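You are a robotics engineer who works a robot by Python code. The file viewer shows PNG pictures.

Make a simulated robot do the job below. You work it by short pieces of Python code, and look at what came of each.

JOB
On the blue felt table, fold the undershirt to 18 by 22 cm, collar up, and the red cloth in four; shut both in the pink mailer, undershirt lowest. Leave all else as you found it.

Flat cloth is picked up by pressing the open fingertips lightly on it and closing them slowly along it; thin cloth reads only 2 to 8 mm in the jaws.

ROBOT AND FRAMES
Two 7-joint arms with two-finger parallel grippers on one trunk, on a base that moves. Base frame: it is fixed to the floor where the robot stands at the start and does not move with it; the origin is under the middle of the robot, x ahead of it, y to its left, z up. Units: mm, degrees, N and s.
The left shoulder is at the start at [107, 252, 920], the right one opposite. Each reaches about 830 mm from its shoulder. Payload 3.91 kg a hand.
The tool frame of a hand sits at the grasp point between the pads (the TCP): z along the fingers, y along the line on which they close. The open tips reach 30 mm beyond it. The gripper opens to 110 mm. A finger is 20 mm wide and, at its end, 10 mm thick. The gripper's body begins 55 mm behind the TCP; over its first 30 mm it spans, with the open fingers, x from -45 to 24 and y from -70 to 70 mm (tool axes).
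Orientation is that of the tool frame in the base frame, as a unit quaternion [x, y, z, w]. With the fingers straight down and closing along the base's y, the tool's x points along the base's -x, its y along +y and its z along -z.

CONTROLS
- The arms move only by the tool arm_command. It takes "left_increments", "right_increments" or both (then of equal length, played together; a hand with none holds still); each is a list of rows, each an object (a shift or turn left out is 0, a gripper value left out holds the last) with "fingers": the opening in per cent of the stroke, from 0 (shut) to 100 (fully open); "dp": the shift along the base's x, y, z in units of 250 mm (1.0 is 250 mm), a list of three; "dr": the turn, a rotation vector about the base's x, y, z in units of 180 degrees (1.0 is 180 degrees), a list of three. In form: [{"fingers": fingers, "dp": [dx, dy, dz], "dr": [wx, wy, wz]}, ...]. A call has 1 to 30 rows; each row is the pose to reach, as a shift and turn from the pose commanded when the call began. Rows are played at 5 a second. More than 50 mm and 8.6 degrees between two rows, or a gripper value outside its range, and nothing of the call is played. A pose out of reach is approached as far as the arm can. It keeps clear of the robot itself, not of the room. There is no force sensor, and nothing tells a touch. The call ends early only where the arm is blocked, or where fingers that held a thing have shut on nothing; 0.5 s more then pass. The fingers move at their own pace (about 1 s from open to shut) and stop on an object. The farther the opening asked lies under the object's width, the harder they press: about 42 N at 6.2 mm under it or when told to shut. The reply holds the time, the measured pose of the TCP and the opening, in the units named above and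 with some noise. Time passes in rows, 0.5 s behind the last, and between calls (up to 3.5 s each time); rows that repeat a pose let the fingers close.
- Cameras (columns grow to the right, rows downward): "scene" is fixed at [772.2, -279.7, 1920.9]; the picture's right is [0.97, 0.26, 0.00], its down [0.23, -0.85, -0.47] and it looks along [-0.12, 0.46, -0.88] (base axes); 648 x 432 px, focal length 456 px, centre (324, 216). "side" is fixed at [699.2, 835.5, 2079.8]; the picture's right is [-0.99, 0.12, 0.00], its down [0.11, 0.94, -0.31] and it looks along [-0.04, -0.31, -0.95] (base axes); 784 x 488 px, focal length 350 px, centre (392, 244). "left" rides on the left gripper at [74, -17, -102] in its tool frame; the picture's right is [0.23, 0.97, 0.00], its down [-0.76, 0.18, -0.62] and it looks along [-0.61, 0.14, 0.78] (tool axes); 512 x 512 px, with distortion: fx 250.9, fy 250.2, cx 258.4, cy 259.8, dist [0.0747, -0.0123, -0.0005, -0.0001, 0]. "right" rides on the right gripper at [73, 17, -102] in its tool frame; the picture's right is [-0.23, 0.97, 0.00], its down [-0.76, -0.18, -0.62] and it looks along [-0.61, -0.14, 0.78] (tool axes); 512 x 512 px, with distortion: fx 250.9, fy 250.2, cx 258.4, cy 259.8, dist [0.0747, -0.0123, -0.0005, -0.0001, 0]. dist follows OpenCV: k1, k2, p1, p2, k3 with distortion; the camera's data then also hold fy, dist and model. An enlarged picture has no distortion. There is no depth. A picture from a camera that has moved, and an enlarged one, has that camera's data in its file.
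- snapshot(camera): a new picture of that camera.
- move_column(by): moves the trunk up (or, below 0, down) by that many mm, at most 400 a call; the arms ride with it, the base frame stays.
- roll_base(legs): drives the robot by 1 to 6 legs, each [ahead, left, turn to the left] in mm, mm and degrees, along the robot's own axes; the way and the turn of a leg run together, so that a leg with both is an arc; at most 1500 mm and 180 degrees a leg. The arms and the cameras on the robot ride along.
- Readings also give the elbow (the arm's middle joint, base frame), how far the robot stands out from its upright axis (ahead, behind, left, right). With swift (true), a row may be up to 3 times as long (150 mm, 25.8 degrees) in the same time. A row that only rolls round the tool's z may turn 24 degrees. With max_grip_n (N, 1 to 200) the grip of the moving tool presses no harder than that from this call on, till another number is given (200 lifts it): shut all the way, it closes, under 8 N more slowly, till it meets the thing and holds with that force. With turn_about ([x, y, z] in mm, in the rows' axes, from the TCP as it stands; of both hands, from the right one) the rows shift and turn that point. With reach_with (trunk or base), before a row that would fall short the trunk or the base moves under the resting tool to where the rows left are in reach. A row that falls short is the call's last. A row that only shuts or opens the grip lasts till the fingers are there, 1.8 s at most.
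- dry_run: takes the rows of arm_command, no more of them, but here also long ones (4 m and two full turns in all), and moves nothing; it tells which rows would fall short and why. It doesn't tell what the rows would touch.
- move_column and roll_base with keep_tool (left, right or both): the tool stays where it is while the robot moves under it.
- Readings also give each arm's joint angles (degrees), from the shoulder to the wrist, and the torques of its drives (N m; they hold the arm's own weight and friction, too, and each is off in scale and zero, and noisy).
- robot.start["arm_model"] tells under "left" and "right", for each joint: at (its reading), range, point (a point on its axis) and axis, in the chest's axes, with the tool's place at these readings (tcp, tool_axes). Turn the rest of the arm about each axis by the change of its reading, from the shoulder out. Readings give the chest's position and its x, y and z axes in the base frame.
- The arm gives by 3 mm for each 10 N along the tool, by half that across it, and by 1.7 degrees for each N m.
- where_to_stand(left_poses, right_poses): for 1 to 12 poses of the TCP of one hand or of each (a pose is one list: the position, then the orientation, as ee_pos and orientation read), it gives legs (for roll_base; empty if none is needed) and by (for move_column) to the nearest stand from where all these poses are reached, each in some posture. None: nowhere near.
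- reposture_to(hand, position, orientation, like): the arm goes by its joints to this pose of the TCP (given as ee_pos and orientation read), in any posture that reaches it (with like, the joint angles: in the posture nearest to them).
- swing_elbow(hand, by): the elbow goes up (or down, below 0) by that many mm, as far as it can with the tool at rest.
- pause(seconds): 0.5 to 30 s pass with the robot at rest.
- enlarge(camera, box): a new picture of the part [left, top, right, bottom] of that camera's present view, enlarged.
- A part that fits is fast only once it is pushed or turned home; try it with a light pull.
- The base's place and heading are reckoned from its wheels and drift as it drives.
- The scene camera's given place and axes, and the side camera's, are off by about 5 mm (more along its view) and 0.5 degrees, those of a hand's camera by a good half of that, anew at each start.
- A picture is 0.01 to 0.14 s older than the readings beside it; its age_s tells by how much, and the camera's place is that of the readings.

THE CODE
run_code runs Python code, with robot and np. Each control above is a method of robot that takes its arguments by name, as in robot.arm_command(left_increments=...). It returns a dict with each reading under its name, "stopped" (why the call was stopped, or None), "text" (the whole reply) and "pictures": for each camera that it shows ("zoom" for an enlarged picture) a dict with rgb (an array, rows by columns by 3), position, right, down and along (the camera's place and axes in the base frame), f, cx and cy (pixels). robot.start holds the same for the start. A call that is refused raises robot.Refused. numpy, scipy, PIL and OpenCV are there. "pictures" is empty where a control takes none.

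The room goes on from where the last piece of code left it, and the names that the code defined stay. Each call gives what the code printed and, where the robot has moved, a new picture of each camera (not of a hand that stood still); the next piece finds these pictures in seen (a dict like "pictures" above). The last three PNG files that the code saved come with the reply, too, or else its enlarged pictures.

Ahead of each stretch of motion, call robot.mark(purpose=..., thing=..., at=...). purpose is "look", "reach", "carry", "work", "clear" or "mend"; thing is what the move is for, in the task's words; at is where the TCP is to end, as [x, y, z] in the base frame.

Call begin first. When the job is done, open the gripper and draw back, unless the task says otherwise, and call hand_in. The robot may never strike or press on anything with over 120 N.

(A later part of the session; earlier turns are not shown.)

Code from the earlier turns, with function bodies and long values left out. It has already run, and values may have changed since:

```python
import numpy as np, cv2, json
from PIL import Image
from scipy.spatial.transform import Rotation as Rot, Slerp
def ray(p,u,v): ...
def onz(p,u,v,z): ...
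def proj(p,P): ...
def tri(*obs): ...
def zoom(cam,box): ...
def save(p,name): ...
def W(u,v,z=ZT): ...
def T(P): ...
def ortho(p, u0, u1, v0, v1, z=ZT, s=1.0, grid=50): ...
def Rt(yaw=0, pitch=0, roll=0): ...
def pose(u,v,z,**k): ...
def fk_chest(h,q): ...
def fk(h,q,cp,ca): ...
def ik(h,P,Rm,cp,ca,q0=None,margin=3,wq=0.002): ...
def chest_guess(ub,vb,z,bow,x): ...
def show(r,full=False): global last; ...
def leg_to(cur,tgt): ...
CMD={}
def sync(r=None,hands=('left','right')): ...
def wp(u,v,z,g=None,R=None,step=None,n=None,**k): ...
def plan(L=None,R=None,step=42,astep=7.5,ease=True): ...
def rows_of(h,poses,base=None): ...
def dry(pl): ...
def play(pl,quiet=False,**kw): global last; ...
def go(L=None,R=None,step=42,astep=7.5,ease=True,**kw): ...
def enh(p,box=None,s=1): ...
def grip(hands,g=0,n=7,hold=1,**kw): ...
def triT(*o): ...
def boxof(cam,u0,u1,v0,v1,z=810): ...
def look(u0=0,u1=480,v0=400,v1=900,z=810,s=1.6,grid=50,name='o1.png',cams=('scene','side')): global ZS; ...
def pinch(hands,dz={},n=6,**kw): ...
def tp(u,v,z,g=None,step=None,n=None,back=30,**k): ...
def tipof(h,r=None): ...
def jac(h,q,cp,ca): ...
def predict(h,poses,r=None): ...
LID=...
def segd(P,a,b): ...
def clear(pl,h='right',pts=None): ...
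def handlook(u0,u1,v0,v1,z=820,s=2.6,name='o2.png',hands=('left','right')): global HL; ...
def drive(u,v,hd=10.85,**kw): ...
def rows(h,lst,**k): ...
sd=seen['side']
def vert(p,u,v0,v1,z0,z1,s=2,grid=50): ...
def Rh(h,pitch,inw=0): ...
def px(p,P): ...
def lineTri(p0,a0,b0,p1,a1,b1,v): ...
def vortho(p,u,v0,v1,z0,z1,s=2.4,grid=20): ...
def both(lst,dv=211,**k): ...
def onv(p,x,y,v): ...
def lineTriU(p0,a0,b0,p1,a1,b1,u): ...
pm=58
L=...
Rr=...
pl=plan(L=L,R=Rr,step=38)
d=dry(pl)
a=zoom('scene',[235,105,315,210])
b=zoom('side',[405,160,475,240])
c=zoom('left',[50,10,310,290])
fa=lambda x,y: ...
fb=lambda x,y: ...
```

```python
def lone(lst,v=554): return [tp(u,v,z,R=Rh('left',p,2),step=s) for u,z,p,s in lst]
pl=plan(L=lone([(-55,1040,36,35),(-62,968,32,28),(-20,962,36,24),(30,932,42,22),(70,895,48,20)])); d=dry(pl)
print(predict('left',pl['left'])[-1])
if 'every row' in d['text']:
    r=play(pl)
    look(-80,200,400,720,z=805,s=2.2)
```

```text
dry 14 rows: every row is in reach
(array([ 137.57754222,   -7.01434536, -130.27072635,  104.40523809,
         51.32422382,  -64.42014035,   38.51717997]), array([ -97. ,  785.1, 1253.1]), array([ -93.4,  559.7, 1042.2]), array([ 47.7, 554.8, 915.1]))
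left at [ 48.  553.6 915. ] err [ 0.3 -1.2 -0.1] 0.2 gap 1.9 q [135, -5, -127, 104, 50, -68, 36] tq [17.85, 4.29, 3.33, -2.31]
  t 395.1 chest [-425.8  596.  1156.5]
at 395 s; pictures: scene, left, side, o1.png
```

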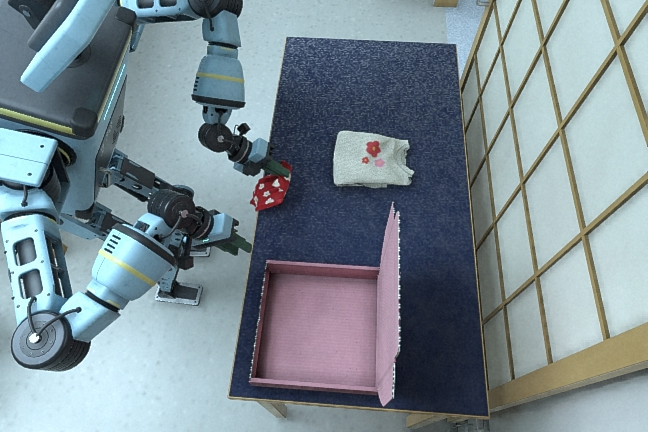

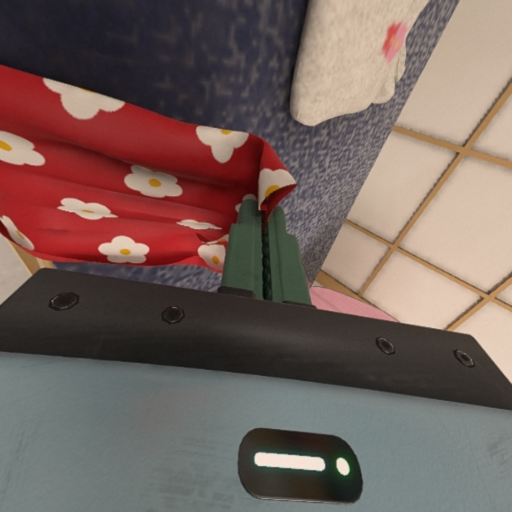

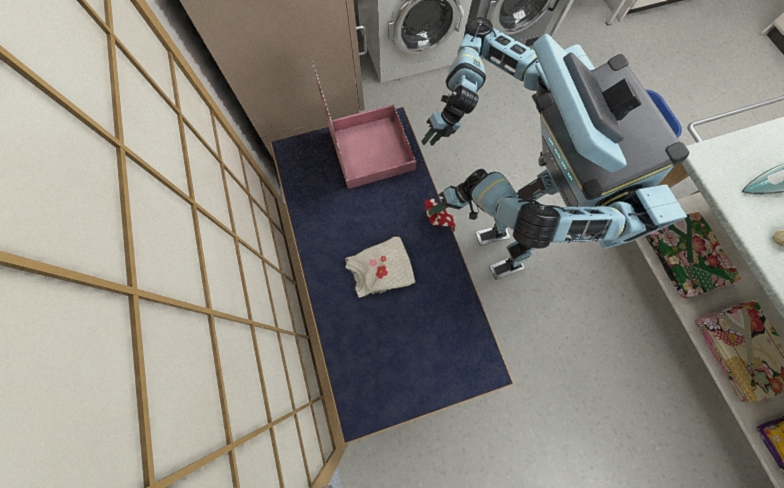

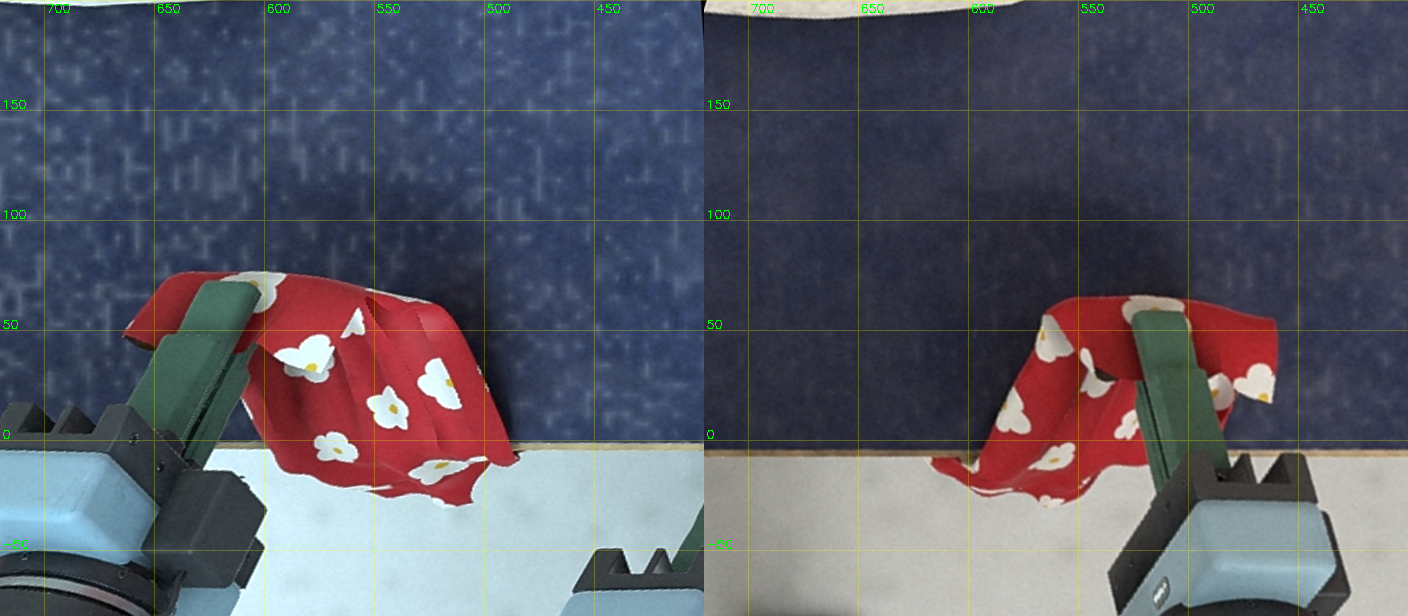

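```python
r=go(L=lone([(105,888,50,20),(128,868,52,18)]))
look(-80,200,400,720,z=805,s=2.2)
a=zoom('scene',[240,150,330,220]); save(a['rgb'],'o2.png')
```

```text
left at [104.9 554.1 886.5] err [ 0.5 -0.7  0. ] 0.1 gap 1.9 q [125, -3, -126, 93, 40, -67, 29] tq [19.84, 1.99, 3.23, -2.03]
  t 396.9 chest [-425.8  596.1 1156.7]
at 397 s; pictures: scene, left, side, o1.png, o2.png
```

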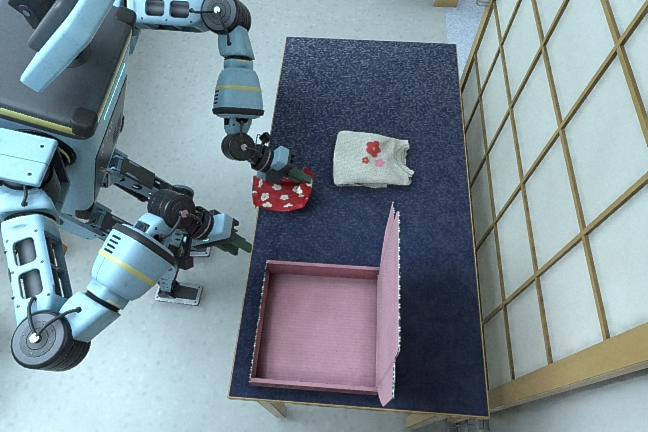

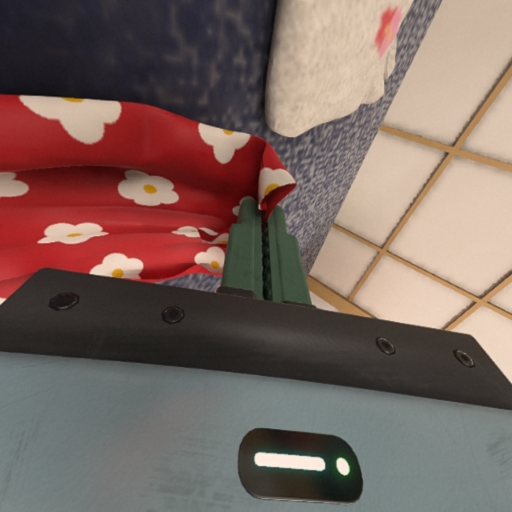

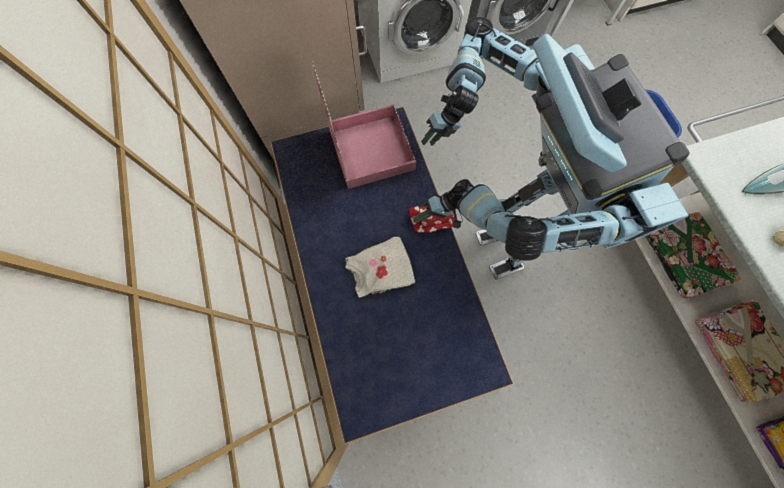

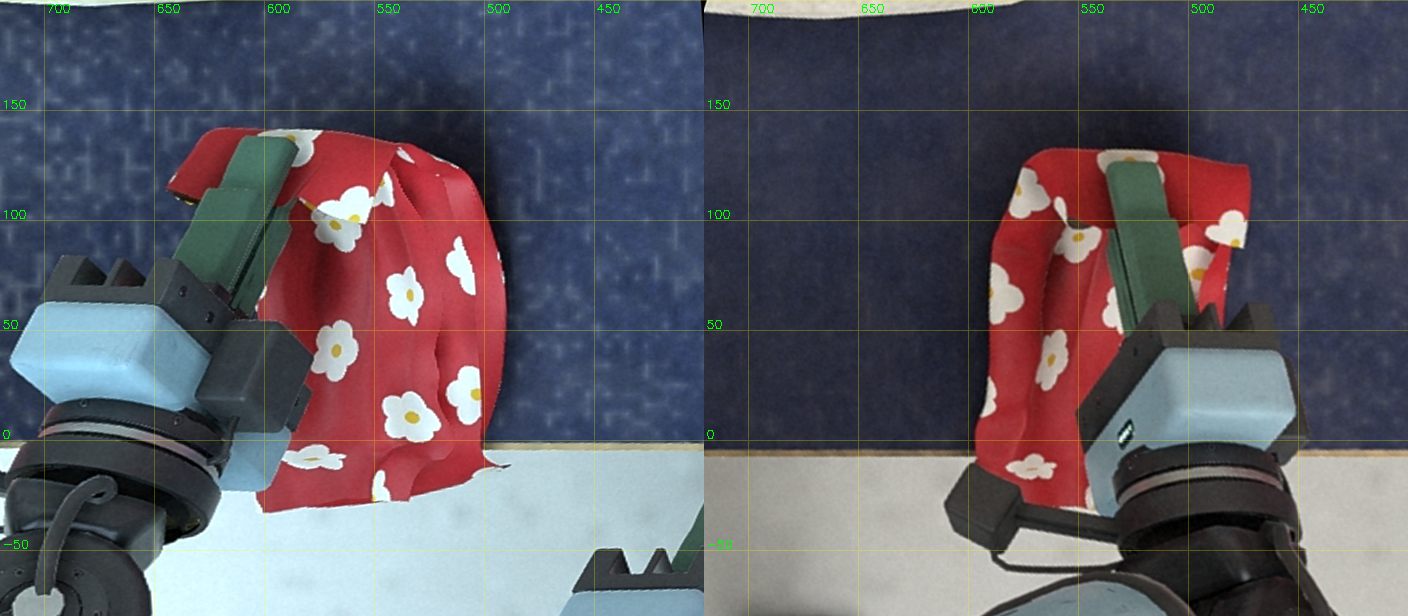

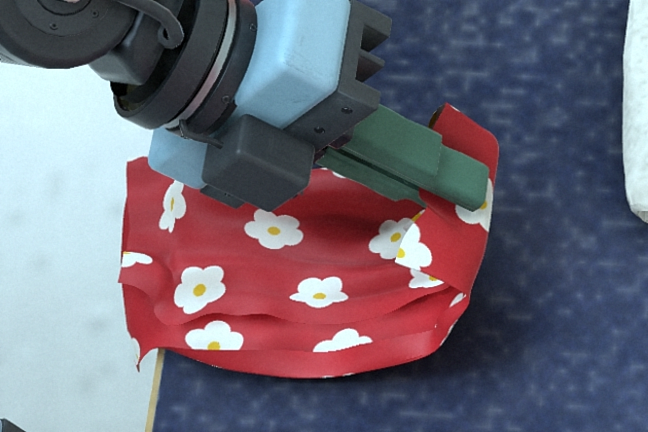

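```python
RR=Rt(yaw=90,roll=42)
def Rl(p,roll=0): return Rot.from_rotvec((W(1,0,0)-W(0,0,0))*np.radians(roll))*Rh('left',p,2)
Lw=[tp(128,554,868,R=Rl(52,-10)),None,None]
Rw=[tp(40,440,900,R=Rt(yaw=90,roll=36,pitch=6),g=0),tp(48,505,838,R=RR,g=0),tp(48,524,811,R=RR,g=0,step=12)]
pl=plan(L=Lw,R=Rw); d=dry(pl)
o=predict('right',pl['right'])
for x in o[::3]+[o[-1]]: print(x[0].round().astype(int).tolist(),x[1],x[2])
Mr=RR.as_matrix(); p=pl['right'][-1]['p']
for nm,x in(('cam',(73,17,-102)),('block',(-45,0,-55)),('block2',(-45,0,-85)),('body+',(24,0,-55))): print(nm,T(p+Mr@np.array(x)))
Ml=pl['left'][-1]['R'].as_matrix(); p=pl['left'][-1]['p']
for nm,x in(('Lblock',(-45,22,-55)),('Lblock',(-45,-22,-55)),('Lblock2',(-45,22,-85)),('Lblock2',(-45,-22,-85))): print(nm,T(p+Ml@np.array(x)))
```

```text
dry 12 rows: every row is in reach
[97, 68, -71, 133, 63, -80, -27] [-264.2   44.9 1109.9] [ -98.6  303.8 1138.7]
[94, 60, -70, 119, 80, -69, -33] [-229.7   68.1 1087.2] [ -34.9  306.  1114.5]
[88, 50, -69, 104, 95, -62, -44] [-194.4  107.5 1047.9] [  25.5  324.  1056.6]
[83, 40, -71, 93, 96, -58, -50] [-172.3  152.  1009.4] [ 48.  367.2 988.3]
[82, 38, -72, 92, 95, -57, -50] [-170.   160.1 1002.5] [ 48.  376.9 974.6]
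cam [ 31.  381.4 860.2]
block [ 48.  500.6 904.3]
block2 [ 48.  480.5 926.6]
body+ [ 48.  449.3 858.1]
Lblock [ 73.  523.6 944.1]
Lblock [ 46.  518.6 909.8]
Lblock2 [ 49.4 527.7 962.1]
Lblock2 [ 22.3 522.6 927.8]
at 397 s; pictures: scene, side
```

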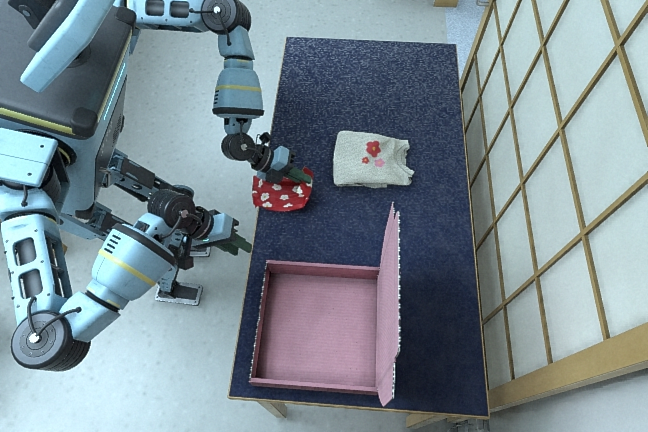

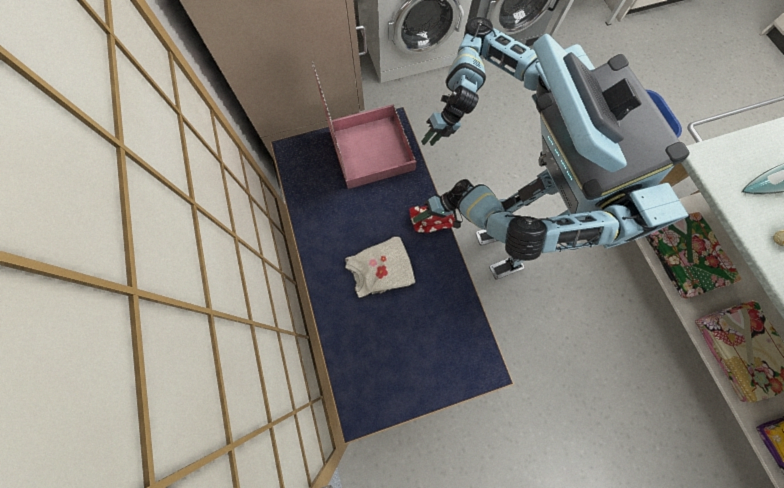

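```python
robot.mark(purpose='work',thing='red cloth, pin the middle for the second fold',at=pl['right'][-1]['p'].tolist())
r=play(pl); print(tipof('right'))
look(-80,200,400,720,z=805,s=2.2)
a=zoom('right',[130,90,390,350]); save(a['rgb'],'o2.png')
```

```text
left at [104.2 557.3 886.7] err [-0.2 -0.7  0.7] 0.2 gap 1.9 q [123, 2, -124, 96, 33, -63, 37] tq [19.86, 1.98, 4.28, -1.5]
right at [ 47.5 503.  833.3] err [-0.5 -0.9  0. ] 0.3 gap 0.0 q [81, 38, -70, 92, 94, -58, -50] tq [16.25, 1.77, 8.14, 2.79]
  t 399.8 chest [-426.   595.9 1157.5]
[ 47.6 523.1 810.9]
at 400 s; pictures: scene, right, left, side, o1.png, o2.png
```

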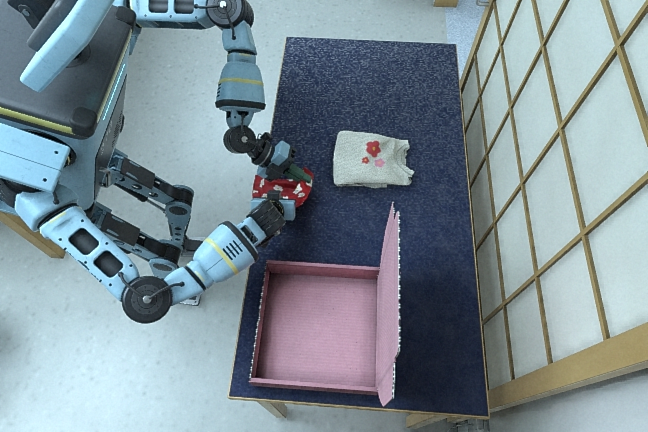

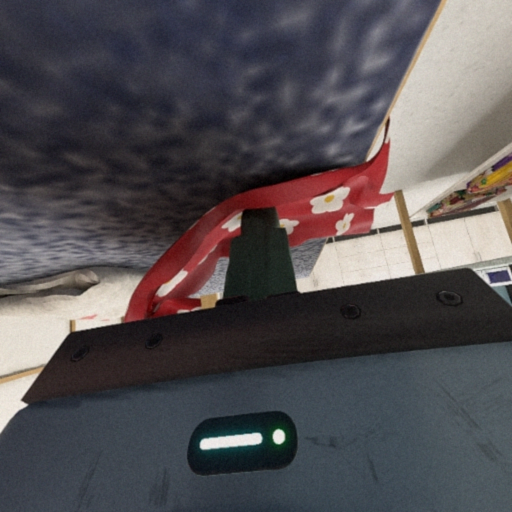

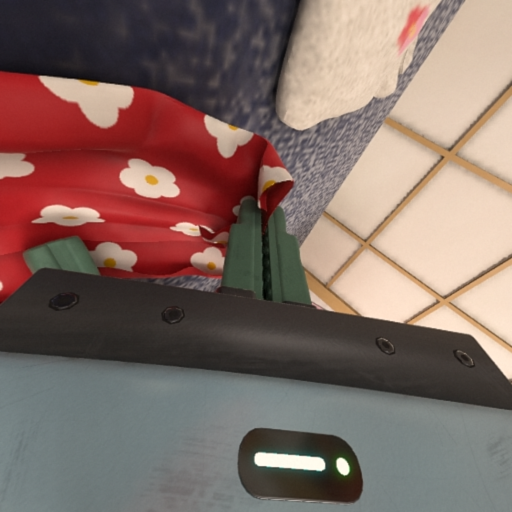

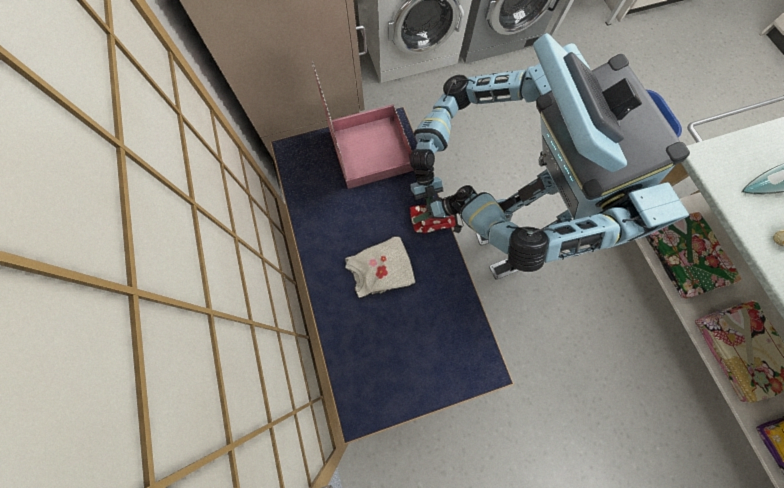

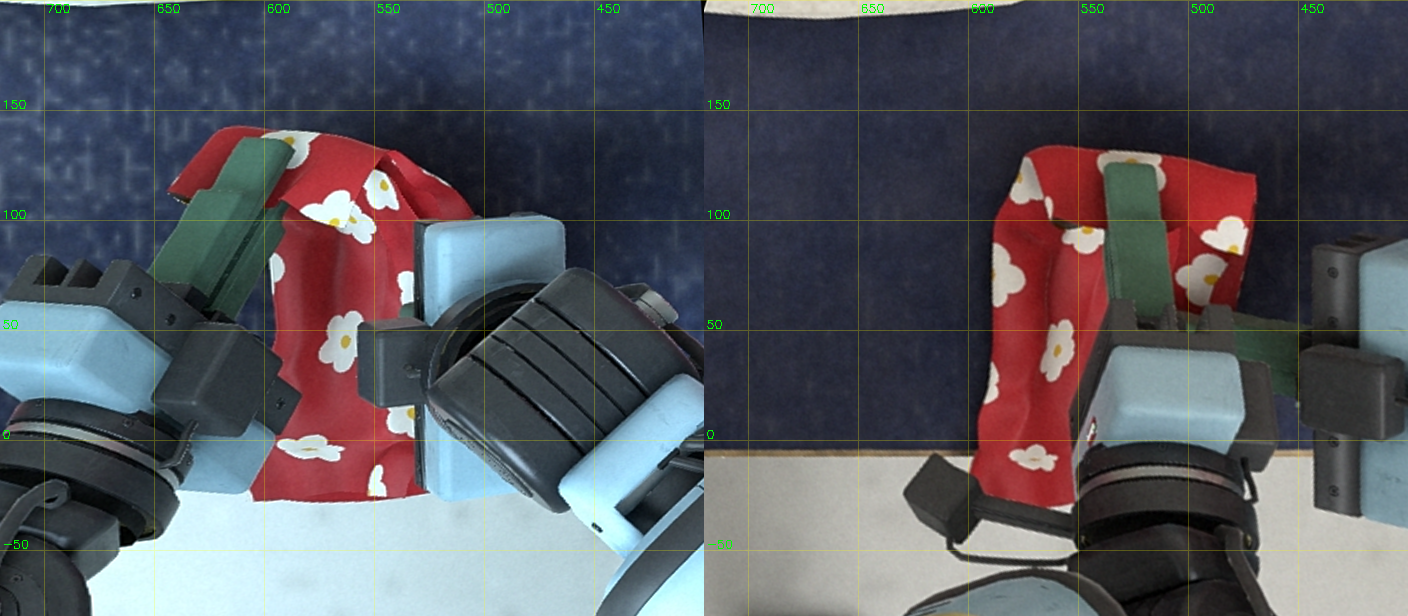

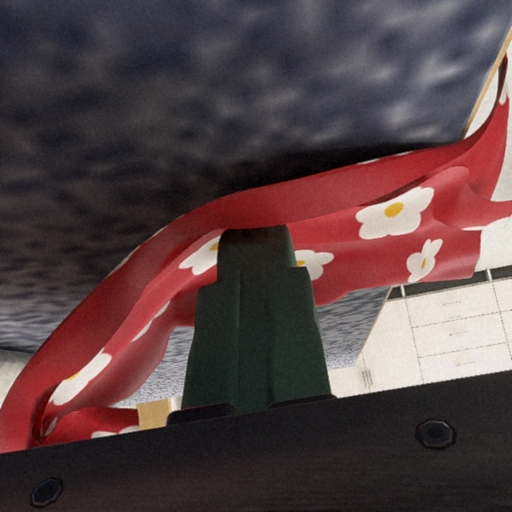

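```python
r=go(R=[tp(48,524,806.5,R=RR,g=0,step=5)]); print(tipof('right'))
if T(r['right_ee_pos'])[2]-T(CMD['right']['p'])[2]<0.7:
    r=go(R=[tp(48,524,804.5,R=RR,g=0,step=5)])
robot.mark(purpose='work',thing='red cloth, second fold',at=W(-8,558,893).tolist())
pl=plan(L=[tp(100,555,882,R=Rl(54,-10),step=18),tp(70,555,890,R=Rl(56,-10),step=18),tp(40,555,886,R=Rl(58,-9),step=18),tp(18,555,874,R=Rl(62,-6),step=18)]); d=dry(pl)
if 'every row' in d['text']:
    r=play(pl)
    look(-80,200,400,720,z=805,s=2.2)
    a=zoom('right',[130,90,410,350]); save(a['rgb'],'o2.png')
```

```text
right at [ 47.8 503.  830.1] err [-0.2 -0.9  1.3] 0.2 gap 0.0 q [81, 38, -70, 92, 94, -57, -50] tq [14.59, 1.63, 7.05, 1.96]
  t 400.5 chest [-426.3  595.9 1157.6]
[ 47.9 523.  807.8]
dry 8 rows: every row is in reach
left at [ -8.6 556.4 888. ] err [-0.1 -1.   0.1] 0.3 gap 1.9 q [121, -5, -127, 114, 26, -92, 51] tq [17.19, 2.16, 3.61, -0.45]
  t 402.6 chest [-426.4  595.8 1157.9]
at 403 s; pictures: scene, right, left, side, o1.png, o2.png
```

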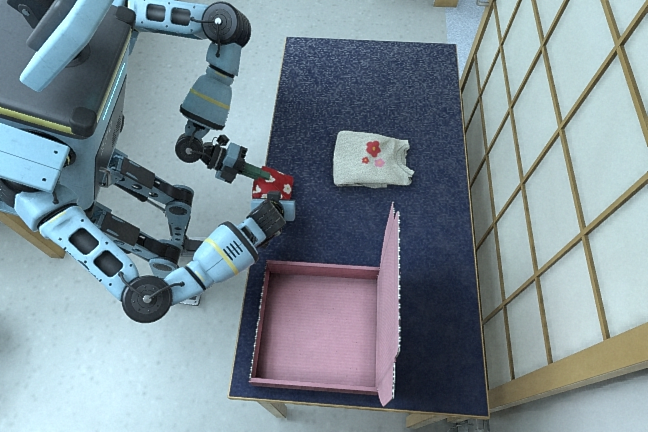

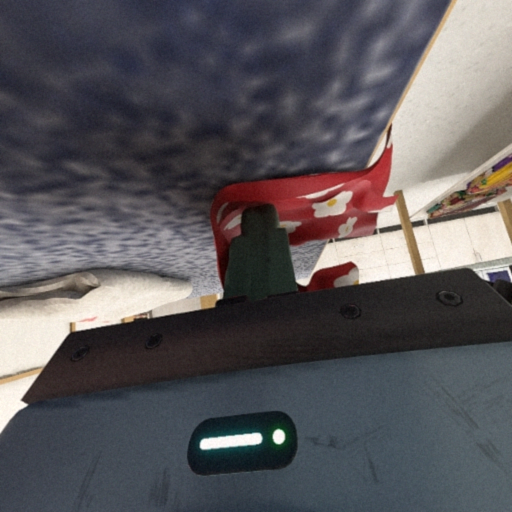

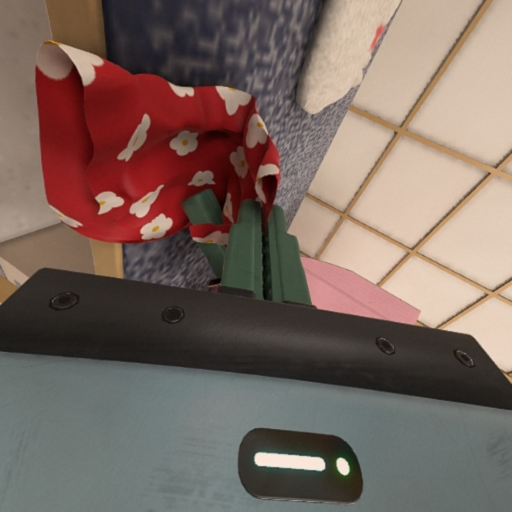

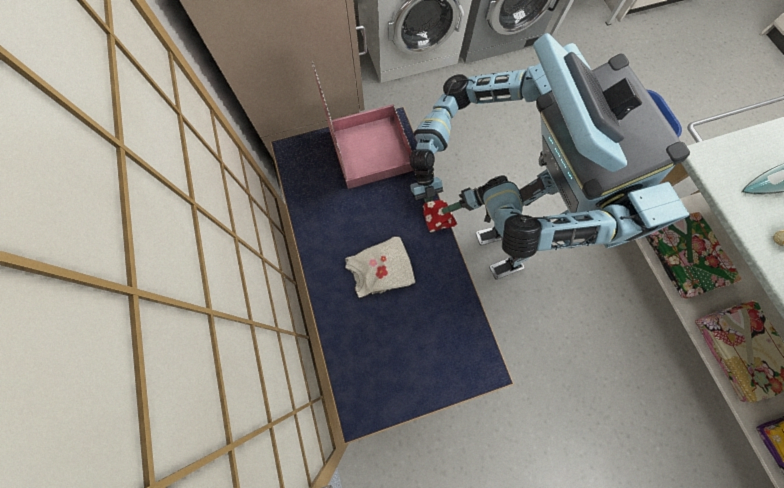

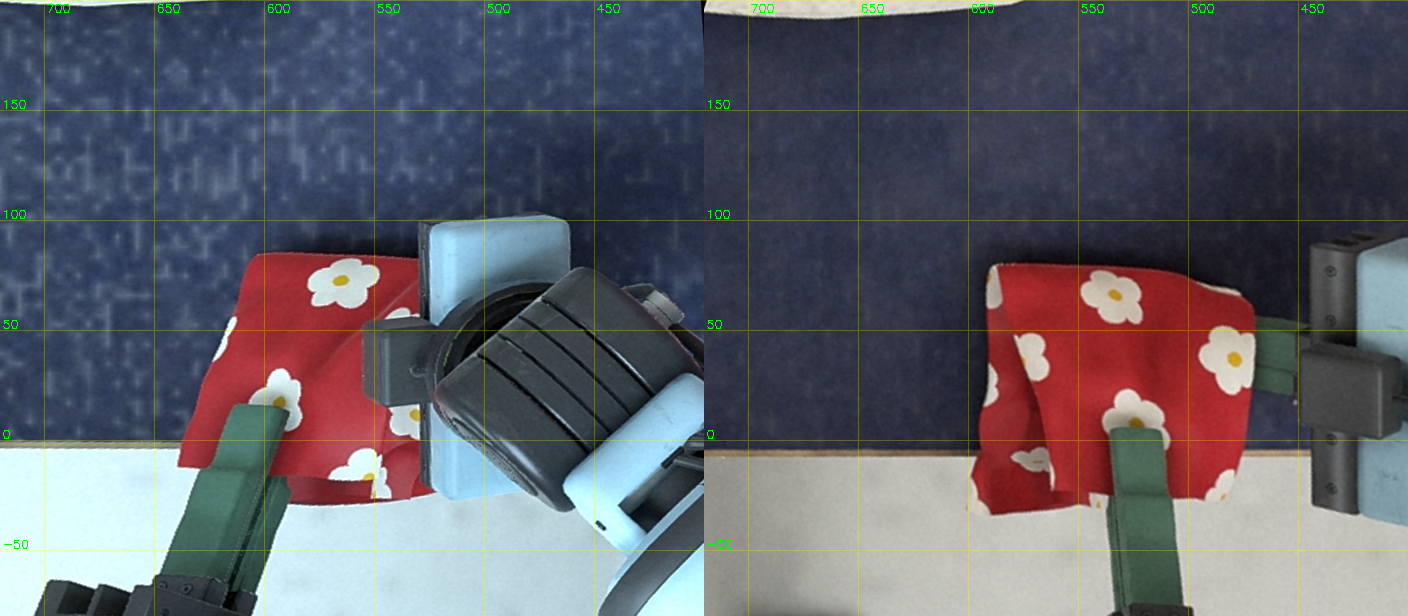

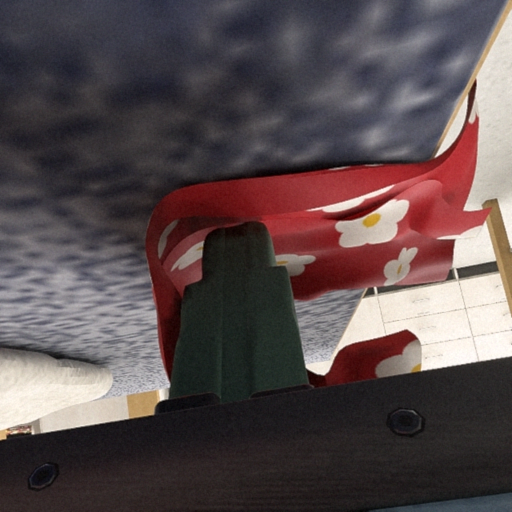

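```python
Rw=[tp(48,521,812,R=RR,step=8),tp(45,498,818,R=Rt(yaw=90,roll=40),step=14),tp(36,468,840,R=Rt(yaw=90,roll=32),step=20),tp(20,430,900,R=Rt(yaw=90,roll=20),step=30),tp(20,420,915,R=Rt(yaw=90,roll=18))]
Lw=[None,None,tp(12,555,868,R=Rl(65,-3),step=18),tp(-6,555,846,R=Rl(74,0),step=18),tp(-15,555,824,R=Rl(80,0),step=14)]
pl=plan(L=Lw,R=Rw); d=dry(pl)
print([T(x['p']+x['R'].as_matrix()@np.array((73,17,-102))).round().tolist() for x in pl['right']])
if 'every row' in d['text']:
    r=play(pl)
    look(-80,160,420,700,z=810,s=2.6)
    a=zoom('left',[110,60,370,320]); save(a['rgb'],'o2.png')
```

```text
dry 10 rows: every row is in reach
[[31.0, 379.0, 860.0], [30.0, 369.0, 866.0], [28.0, 357.0, 872.0], [23.0, 346.0, 893.0], [19.0, 336.0, 915.0], [12.0, 327.0, 950.0], [6.0, 320.0, 984.0], [3.0, 314.0, 1004.0], [3.0, 311.0, 1014.0], [3.0, 310.0, 1018.0]]
left at [-45.  555.4 829.5] err [-0.5 -0.6  0.3] 0.2 gap 1.9 q [102, -10, -134, 104, 3, -113, 45] tq [15.33, -0.14, 3.63, 1.6]
right at [ 19.3 409.5 943.6] err [-0.7 -1.2  0.1] 0.2 gap 0.0 q [100, 49, -74, 107, 91, -82, -34] tq [15.68, 0.46, 8.62, 0.14]
  t 405.3 chest [-426.1  595.9 1157.3]
at 405 s; pictures: scene, right, left, side, o1.png, o2.png
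```

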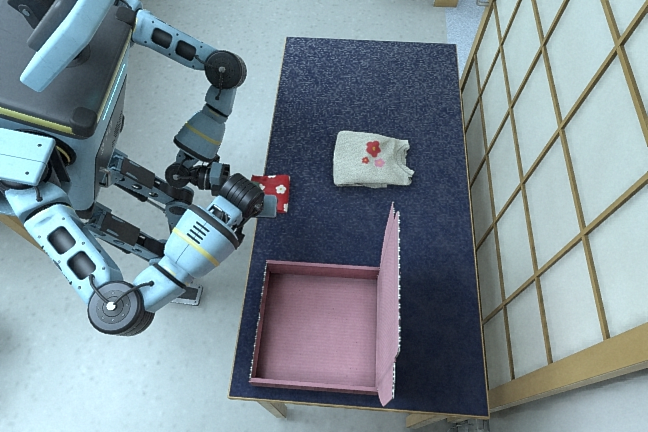

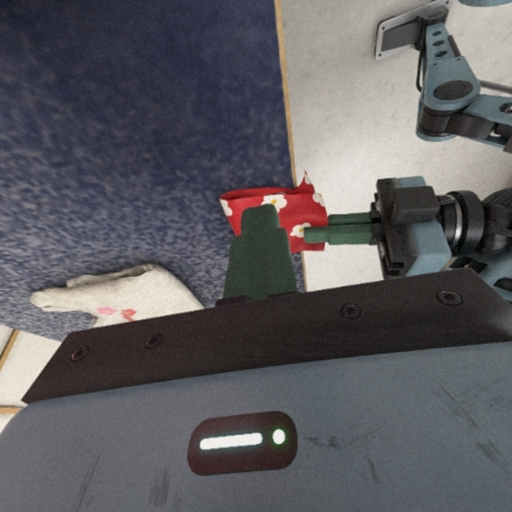

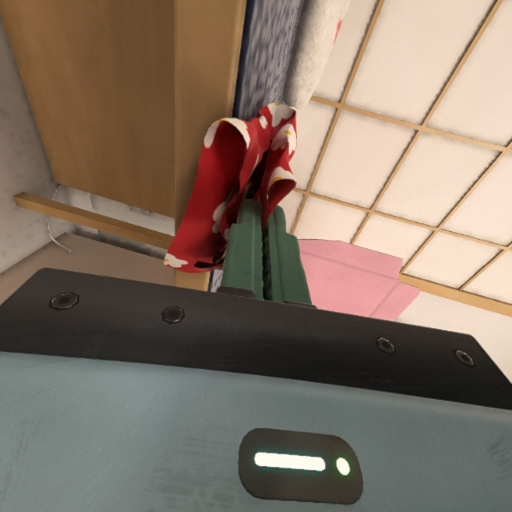

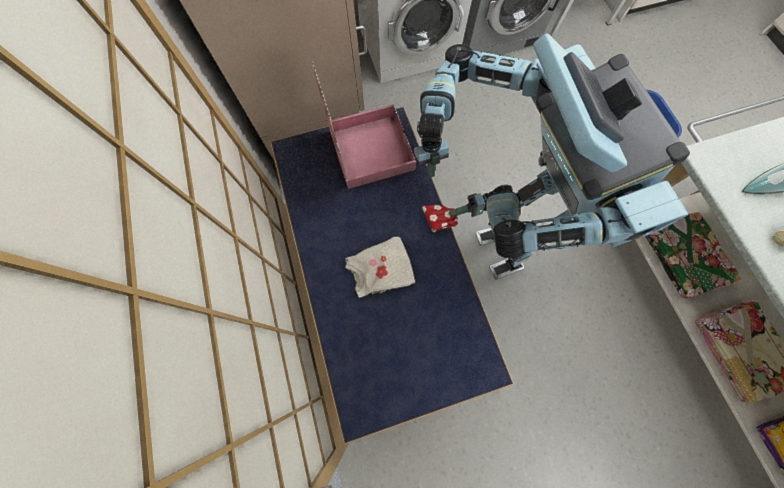

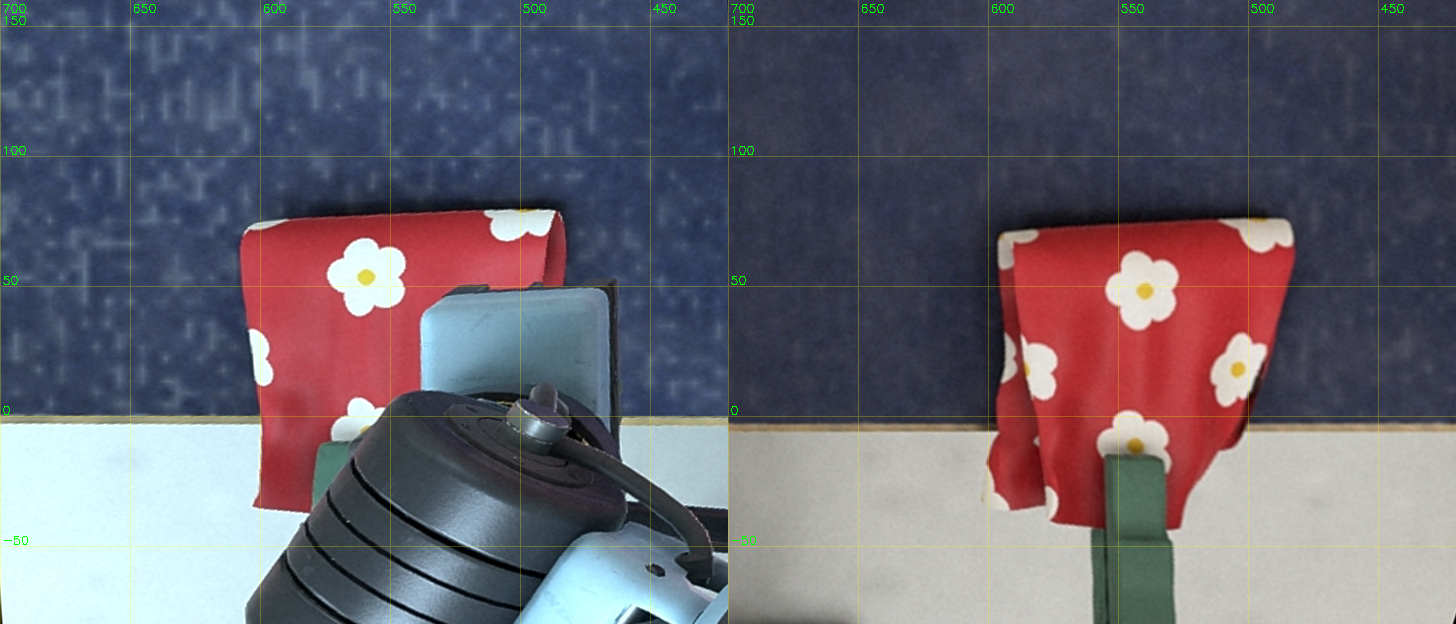

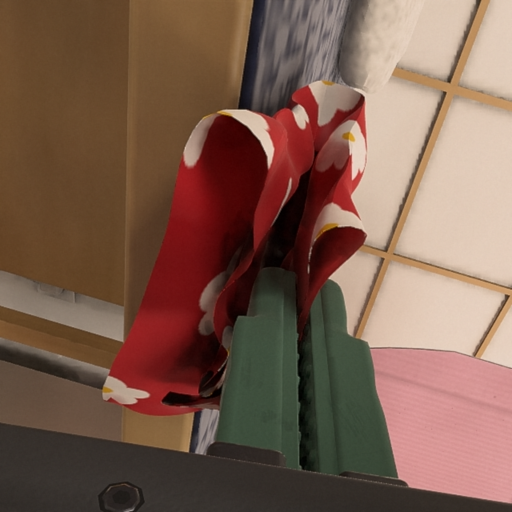

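```python
robot.mark(purpose='clear',thing='red cloth, folded in four',at=W(-95,556,850).tolist())
Lw=[tp(-9,556,822,R=Rl(80,0),g=0,step=6),tp(-8,556,829,R=Rl(80,0),g=16,n=2),tp(-8,556,829,R=Rl(80,0),g=16,n=1),tp(-50,557,830,R=Rl(78,0),g=20,step=14),tp(-68,560,845,R=Rl(72,0),g=24,step=20)]
pl=plan(L=Lw,ease=False); d=dry(pl)
if 'every row' in d['text']:
    r=play(pl)
    look(-80,460,420,800,z=812,s=1.7)
    a=zoom('left',[130,80,370,320]); save(a['rgb'],'o2.png')
```

```text
dry 9 rows: every row is in reach
left at [-96.3 560.4 854.6] err [ 0.2 -0.6  0.3] 0.4 gap 24.1 q [78, 5, -110, 116, -22, -115, 10] tq [11.26, -3.01, 3.12, 3.7]
  t 407.6 chest [-425.9  596.  1157.2]
at 408 s; pictures: scene, left, side, o1.png, o2.png
```

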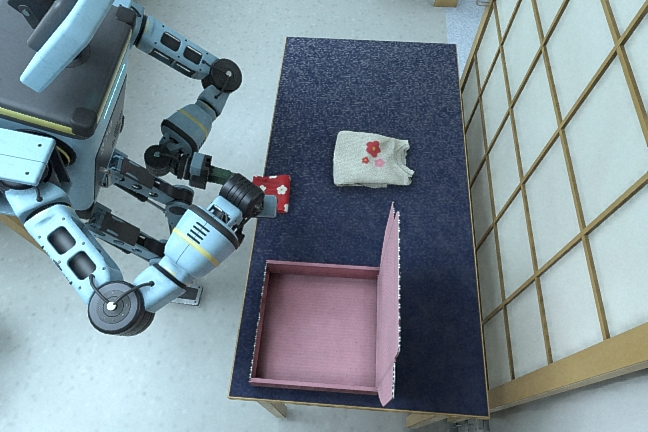

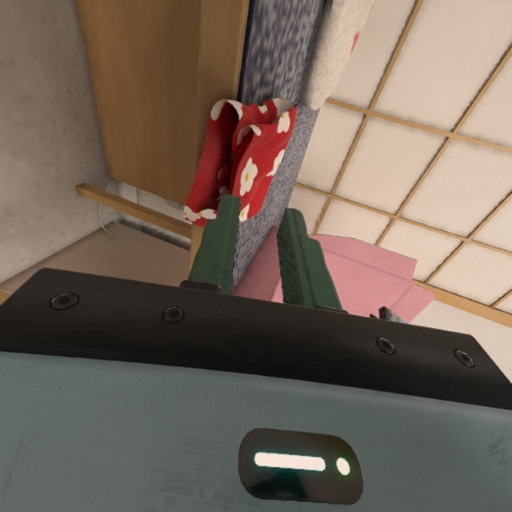

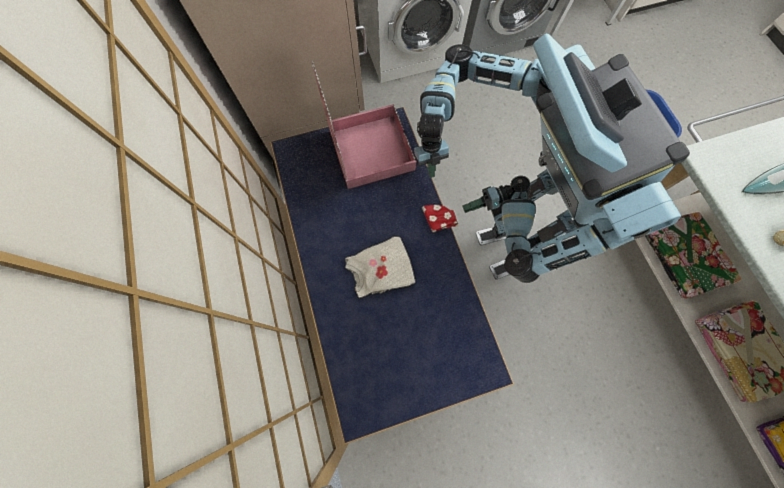

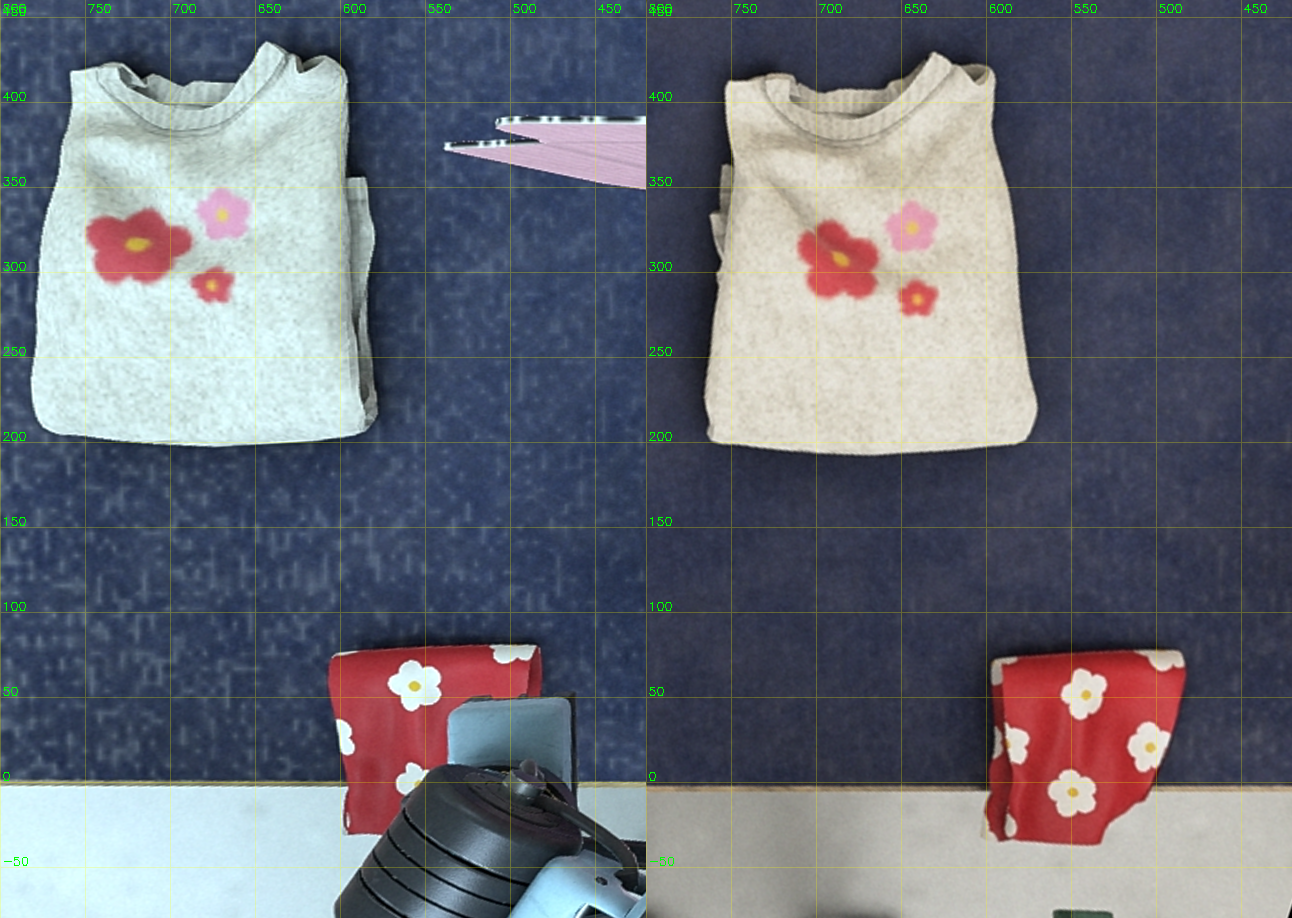

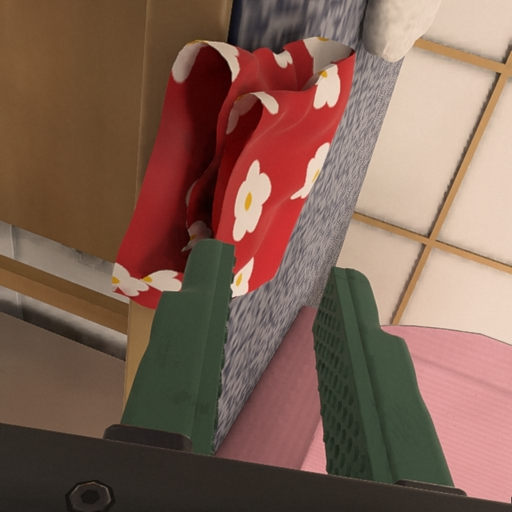

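```python
a=zoom('side',[280,0,440,150]); save(a['rgb'],'o1.png'); ZA=a
b=zoom('scene',[322,120,422,200]); c=zoom('side',[335,225,425,305]); ZB,ZC=b,c
save(np.hstack([b['rgb'],c['rgb'][:432]]),'o2.png'); print(LID.min(0),LID.max(0),len(LID))
```

```text
[332. -25. 866.] [ 332.  365. 1196.] 1540
at 408 s; pictures: o1.png, o2.png
```

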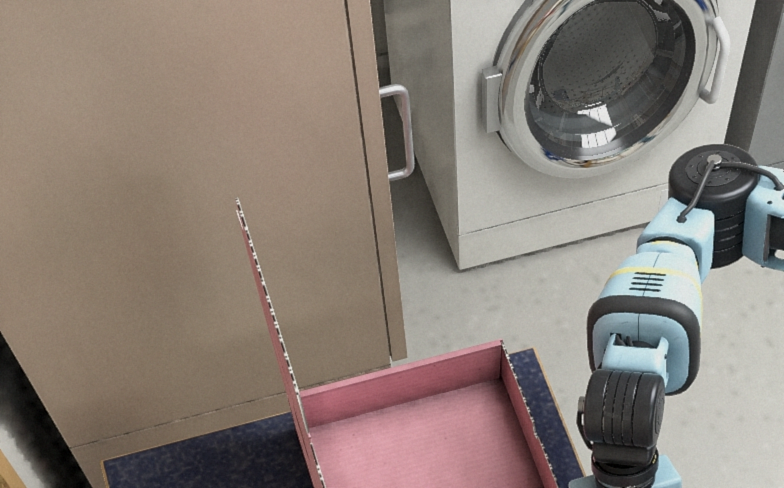

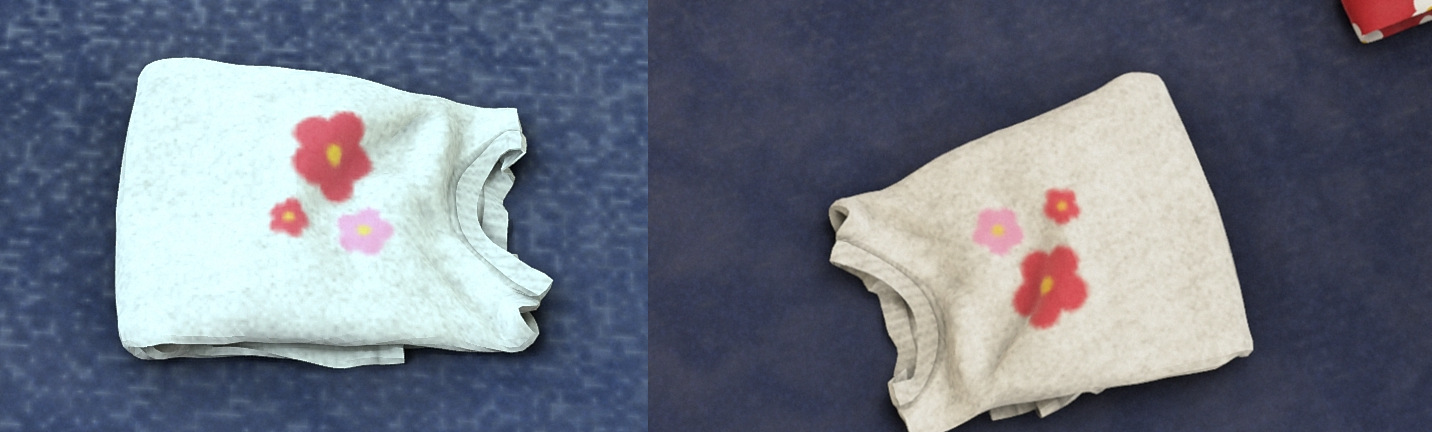

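```python
for z in (0,60,120): print(z,'door corner',T(onz(ZA,407,358,z)),'back',T(onz(ZA,70,447,z)))
print('washer',T(onz(ZA,460,270,0)),T(onz(ZA,668,222,0)))
o,d=ray(ZA,400,90); o2=T(o); d2=(T(o+d*1000)-o2)/1000
for v in (-150,-200,-250): print('handle',o2+d2*(v-o2[1])/d2[1])
print('hem flap R end',T(onz(ZB,404,363,807)),'bulge',T(onz(ZB,335,368,807)))
print('hem flap L end',T(onz(ZC,991-648,418,807)),T(onz(ZC,1042-648,417,807)))
print('pink',triT((ZB,364,231),(ZC,998-648,230)),'red',triT((ZB,334,154),(ZC,1046-648,286)))
```

```text
0 door corner [  36.3 -680.7    0. ] back [ 785.9 -678.9    0. ]
60 door corner [  45.7 -632.5   60. ] back [ 773.7 -630.7   60. ]
120 door corner [  55.1 -584.2  120. ] back [ 761.5 -582.5  120. ]
washer [-145.2 -874.8    0. ] [-641.5 -860.8    0. ]
handle [ 114.02643525 -150.         1100.48544726]
handle [ 103.15193591 -200.         1057.6082777 ]
handle [  92.27743658 -250.         1014.73110814]
hem flap R end [356.1 588.4 807. ] bulge [319.5 582.7 807. ]
hem flap L end [363.  752.1 807. ] [333.7 760.8 807. ]
pink (array([328.7, 650.2, 838.5]), [2.1, 2.1]) red (array([311.4, 693.9, 846.4]), [1.9, 1.9])
at 408 s; pictures: none, as the robot has not moved
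```

```python
DU,DV=215,82
Lw=[tp(-45,600,900,R=Rot.from_rotvec([0,0,0])*Rt(yaw=-70,pitch=50),g=35),tp(40,650,915,R=Rt(yaw=-35,pitch=25,roll=-6),g=45),tp(105,680,895,R=Rt(yaw=0,pitch=4,roll=-10),g=52)]
Rw=[tp(30,425,918,R=Rt(yaw=70,roll=16),g=15),tp(70,465,915,R=Rt(yaw=35,roll=13,pitch=2),g=35),tp(105,500,895,R=Rt(yaw=0,pitch=4,roll=10),g=52)]
pl=plan(L=Lw,R=Rw); d=dry(pl)
for h in pl:
    o=predict(h,pl[h])
    for x in o[::4]+[o[-1]]: print(h,x[0].round().astype(int).tolist(),x[1],x[2])
# after the drive
q=o[-1][0]; cp2=np.array(last['chest position'])+W(DU,DV,0)-W(0,0,0)
w=tp(330,612,806,R=Rt(yaw=0,pitch=0,roll=10))
q2,e=ik('right',w['p'],w['R'].as_matrix(),cp2,np.array(last['chest axes']),q)
p,R_,pts=fk('right',q2,cp2,np.array(last['chest axes'])); print(q2.round(),e,T(pts[3]),T(pts[5]),segd(LID,T(pts[3]),T(pts[5]))-62)
sh=np.array([DU,DV,0]); print(segd(LID,o[-1][1]+sh,o[-1][2]+sh)-62)
```

```text
dry 17 rows: left hand would fall short: row 9, 10, 11, 12, 13, 14, 15, 16, 17 (row 9: the arm would meet the robot's body; short by 6.0 mm and 2.0 degrees; another posture of the arm reaches the last pose; with reach_with the robot looks for a place from which the rows are in reach)
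left [78, 6, -106, 119, -20, -115, 10] [-148.   853.6  938.2] [-270.1  570.2  930.7]
left [74, 12, -78, 128, 3, -115, 12] [-154.7  885.9  933.5] [-203.   603.2 1047.6]
left [70, 12, -54, 120, 20, -115, 19] [-163.7  893.3  924.8] [-100.5  644.9 1096.6]
left [71, 8, -38, 104, 31, -115, 29] [-155.1  874.9  931.4] [   2.5  684.5 1116.3]
left [76, 5, -30, 84, 38, -115, 40] [-135.   861.9  955.8] [  89.6  718.1 1111.1]
left [76, 5, -30, 84, 38, -115, 40] [-135.   861.9  955.8] [  89.6  718.1 1111.1]
right [100, 48, -74, 107, 91, -82, -31] [-171.6  115.1 1091. ] [  21.2  353.7 1125. ]
right [102, 45, -75, 104, 90, -84, -10] [-159.1  128.1 1094. ] [  32.1  367.9 1129.5]
right [103, 39, -76, 98, 87, -85, 13] [-135.8  158.1 1094.6] [  52.3  400.4 1129.3]
right [104, 32, -77, 92, 84, -85, 37] [-116.6  190.7 1092.7] [  72.2  433.1 1122.2]
right [103, 26, -78, 85, 81, -85, 57] [-103.   221.7 1088.8] [  89.7  461.9 1111.1]
right [103, 26, -78, 85, 81, -85, 57] [-103.   221.7 1088.8] [  89.7  461.9 1111.1]
[ 97.  18. -81.  70.  79. -79.  51.] 3.9590078989426435e-05 [ 117.2  351.8 1049.3] [ 330.   573.8 1022.7] 83.99661902407252
71.26206768329934
at 408 s; pictures: scene, side
```

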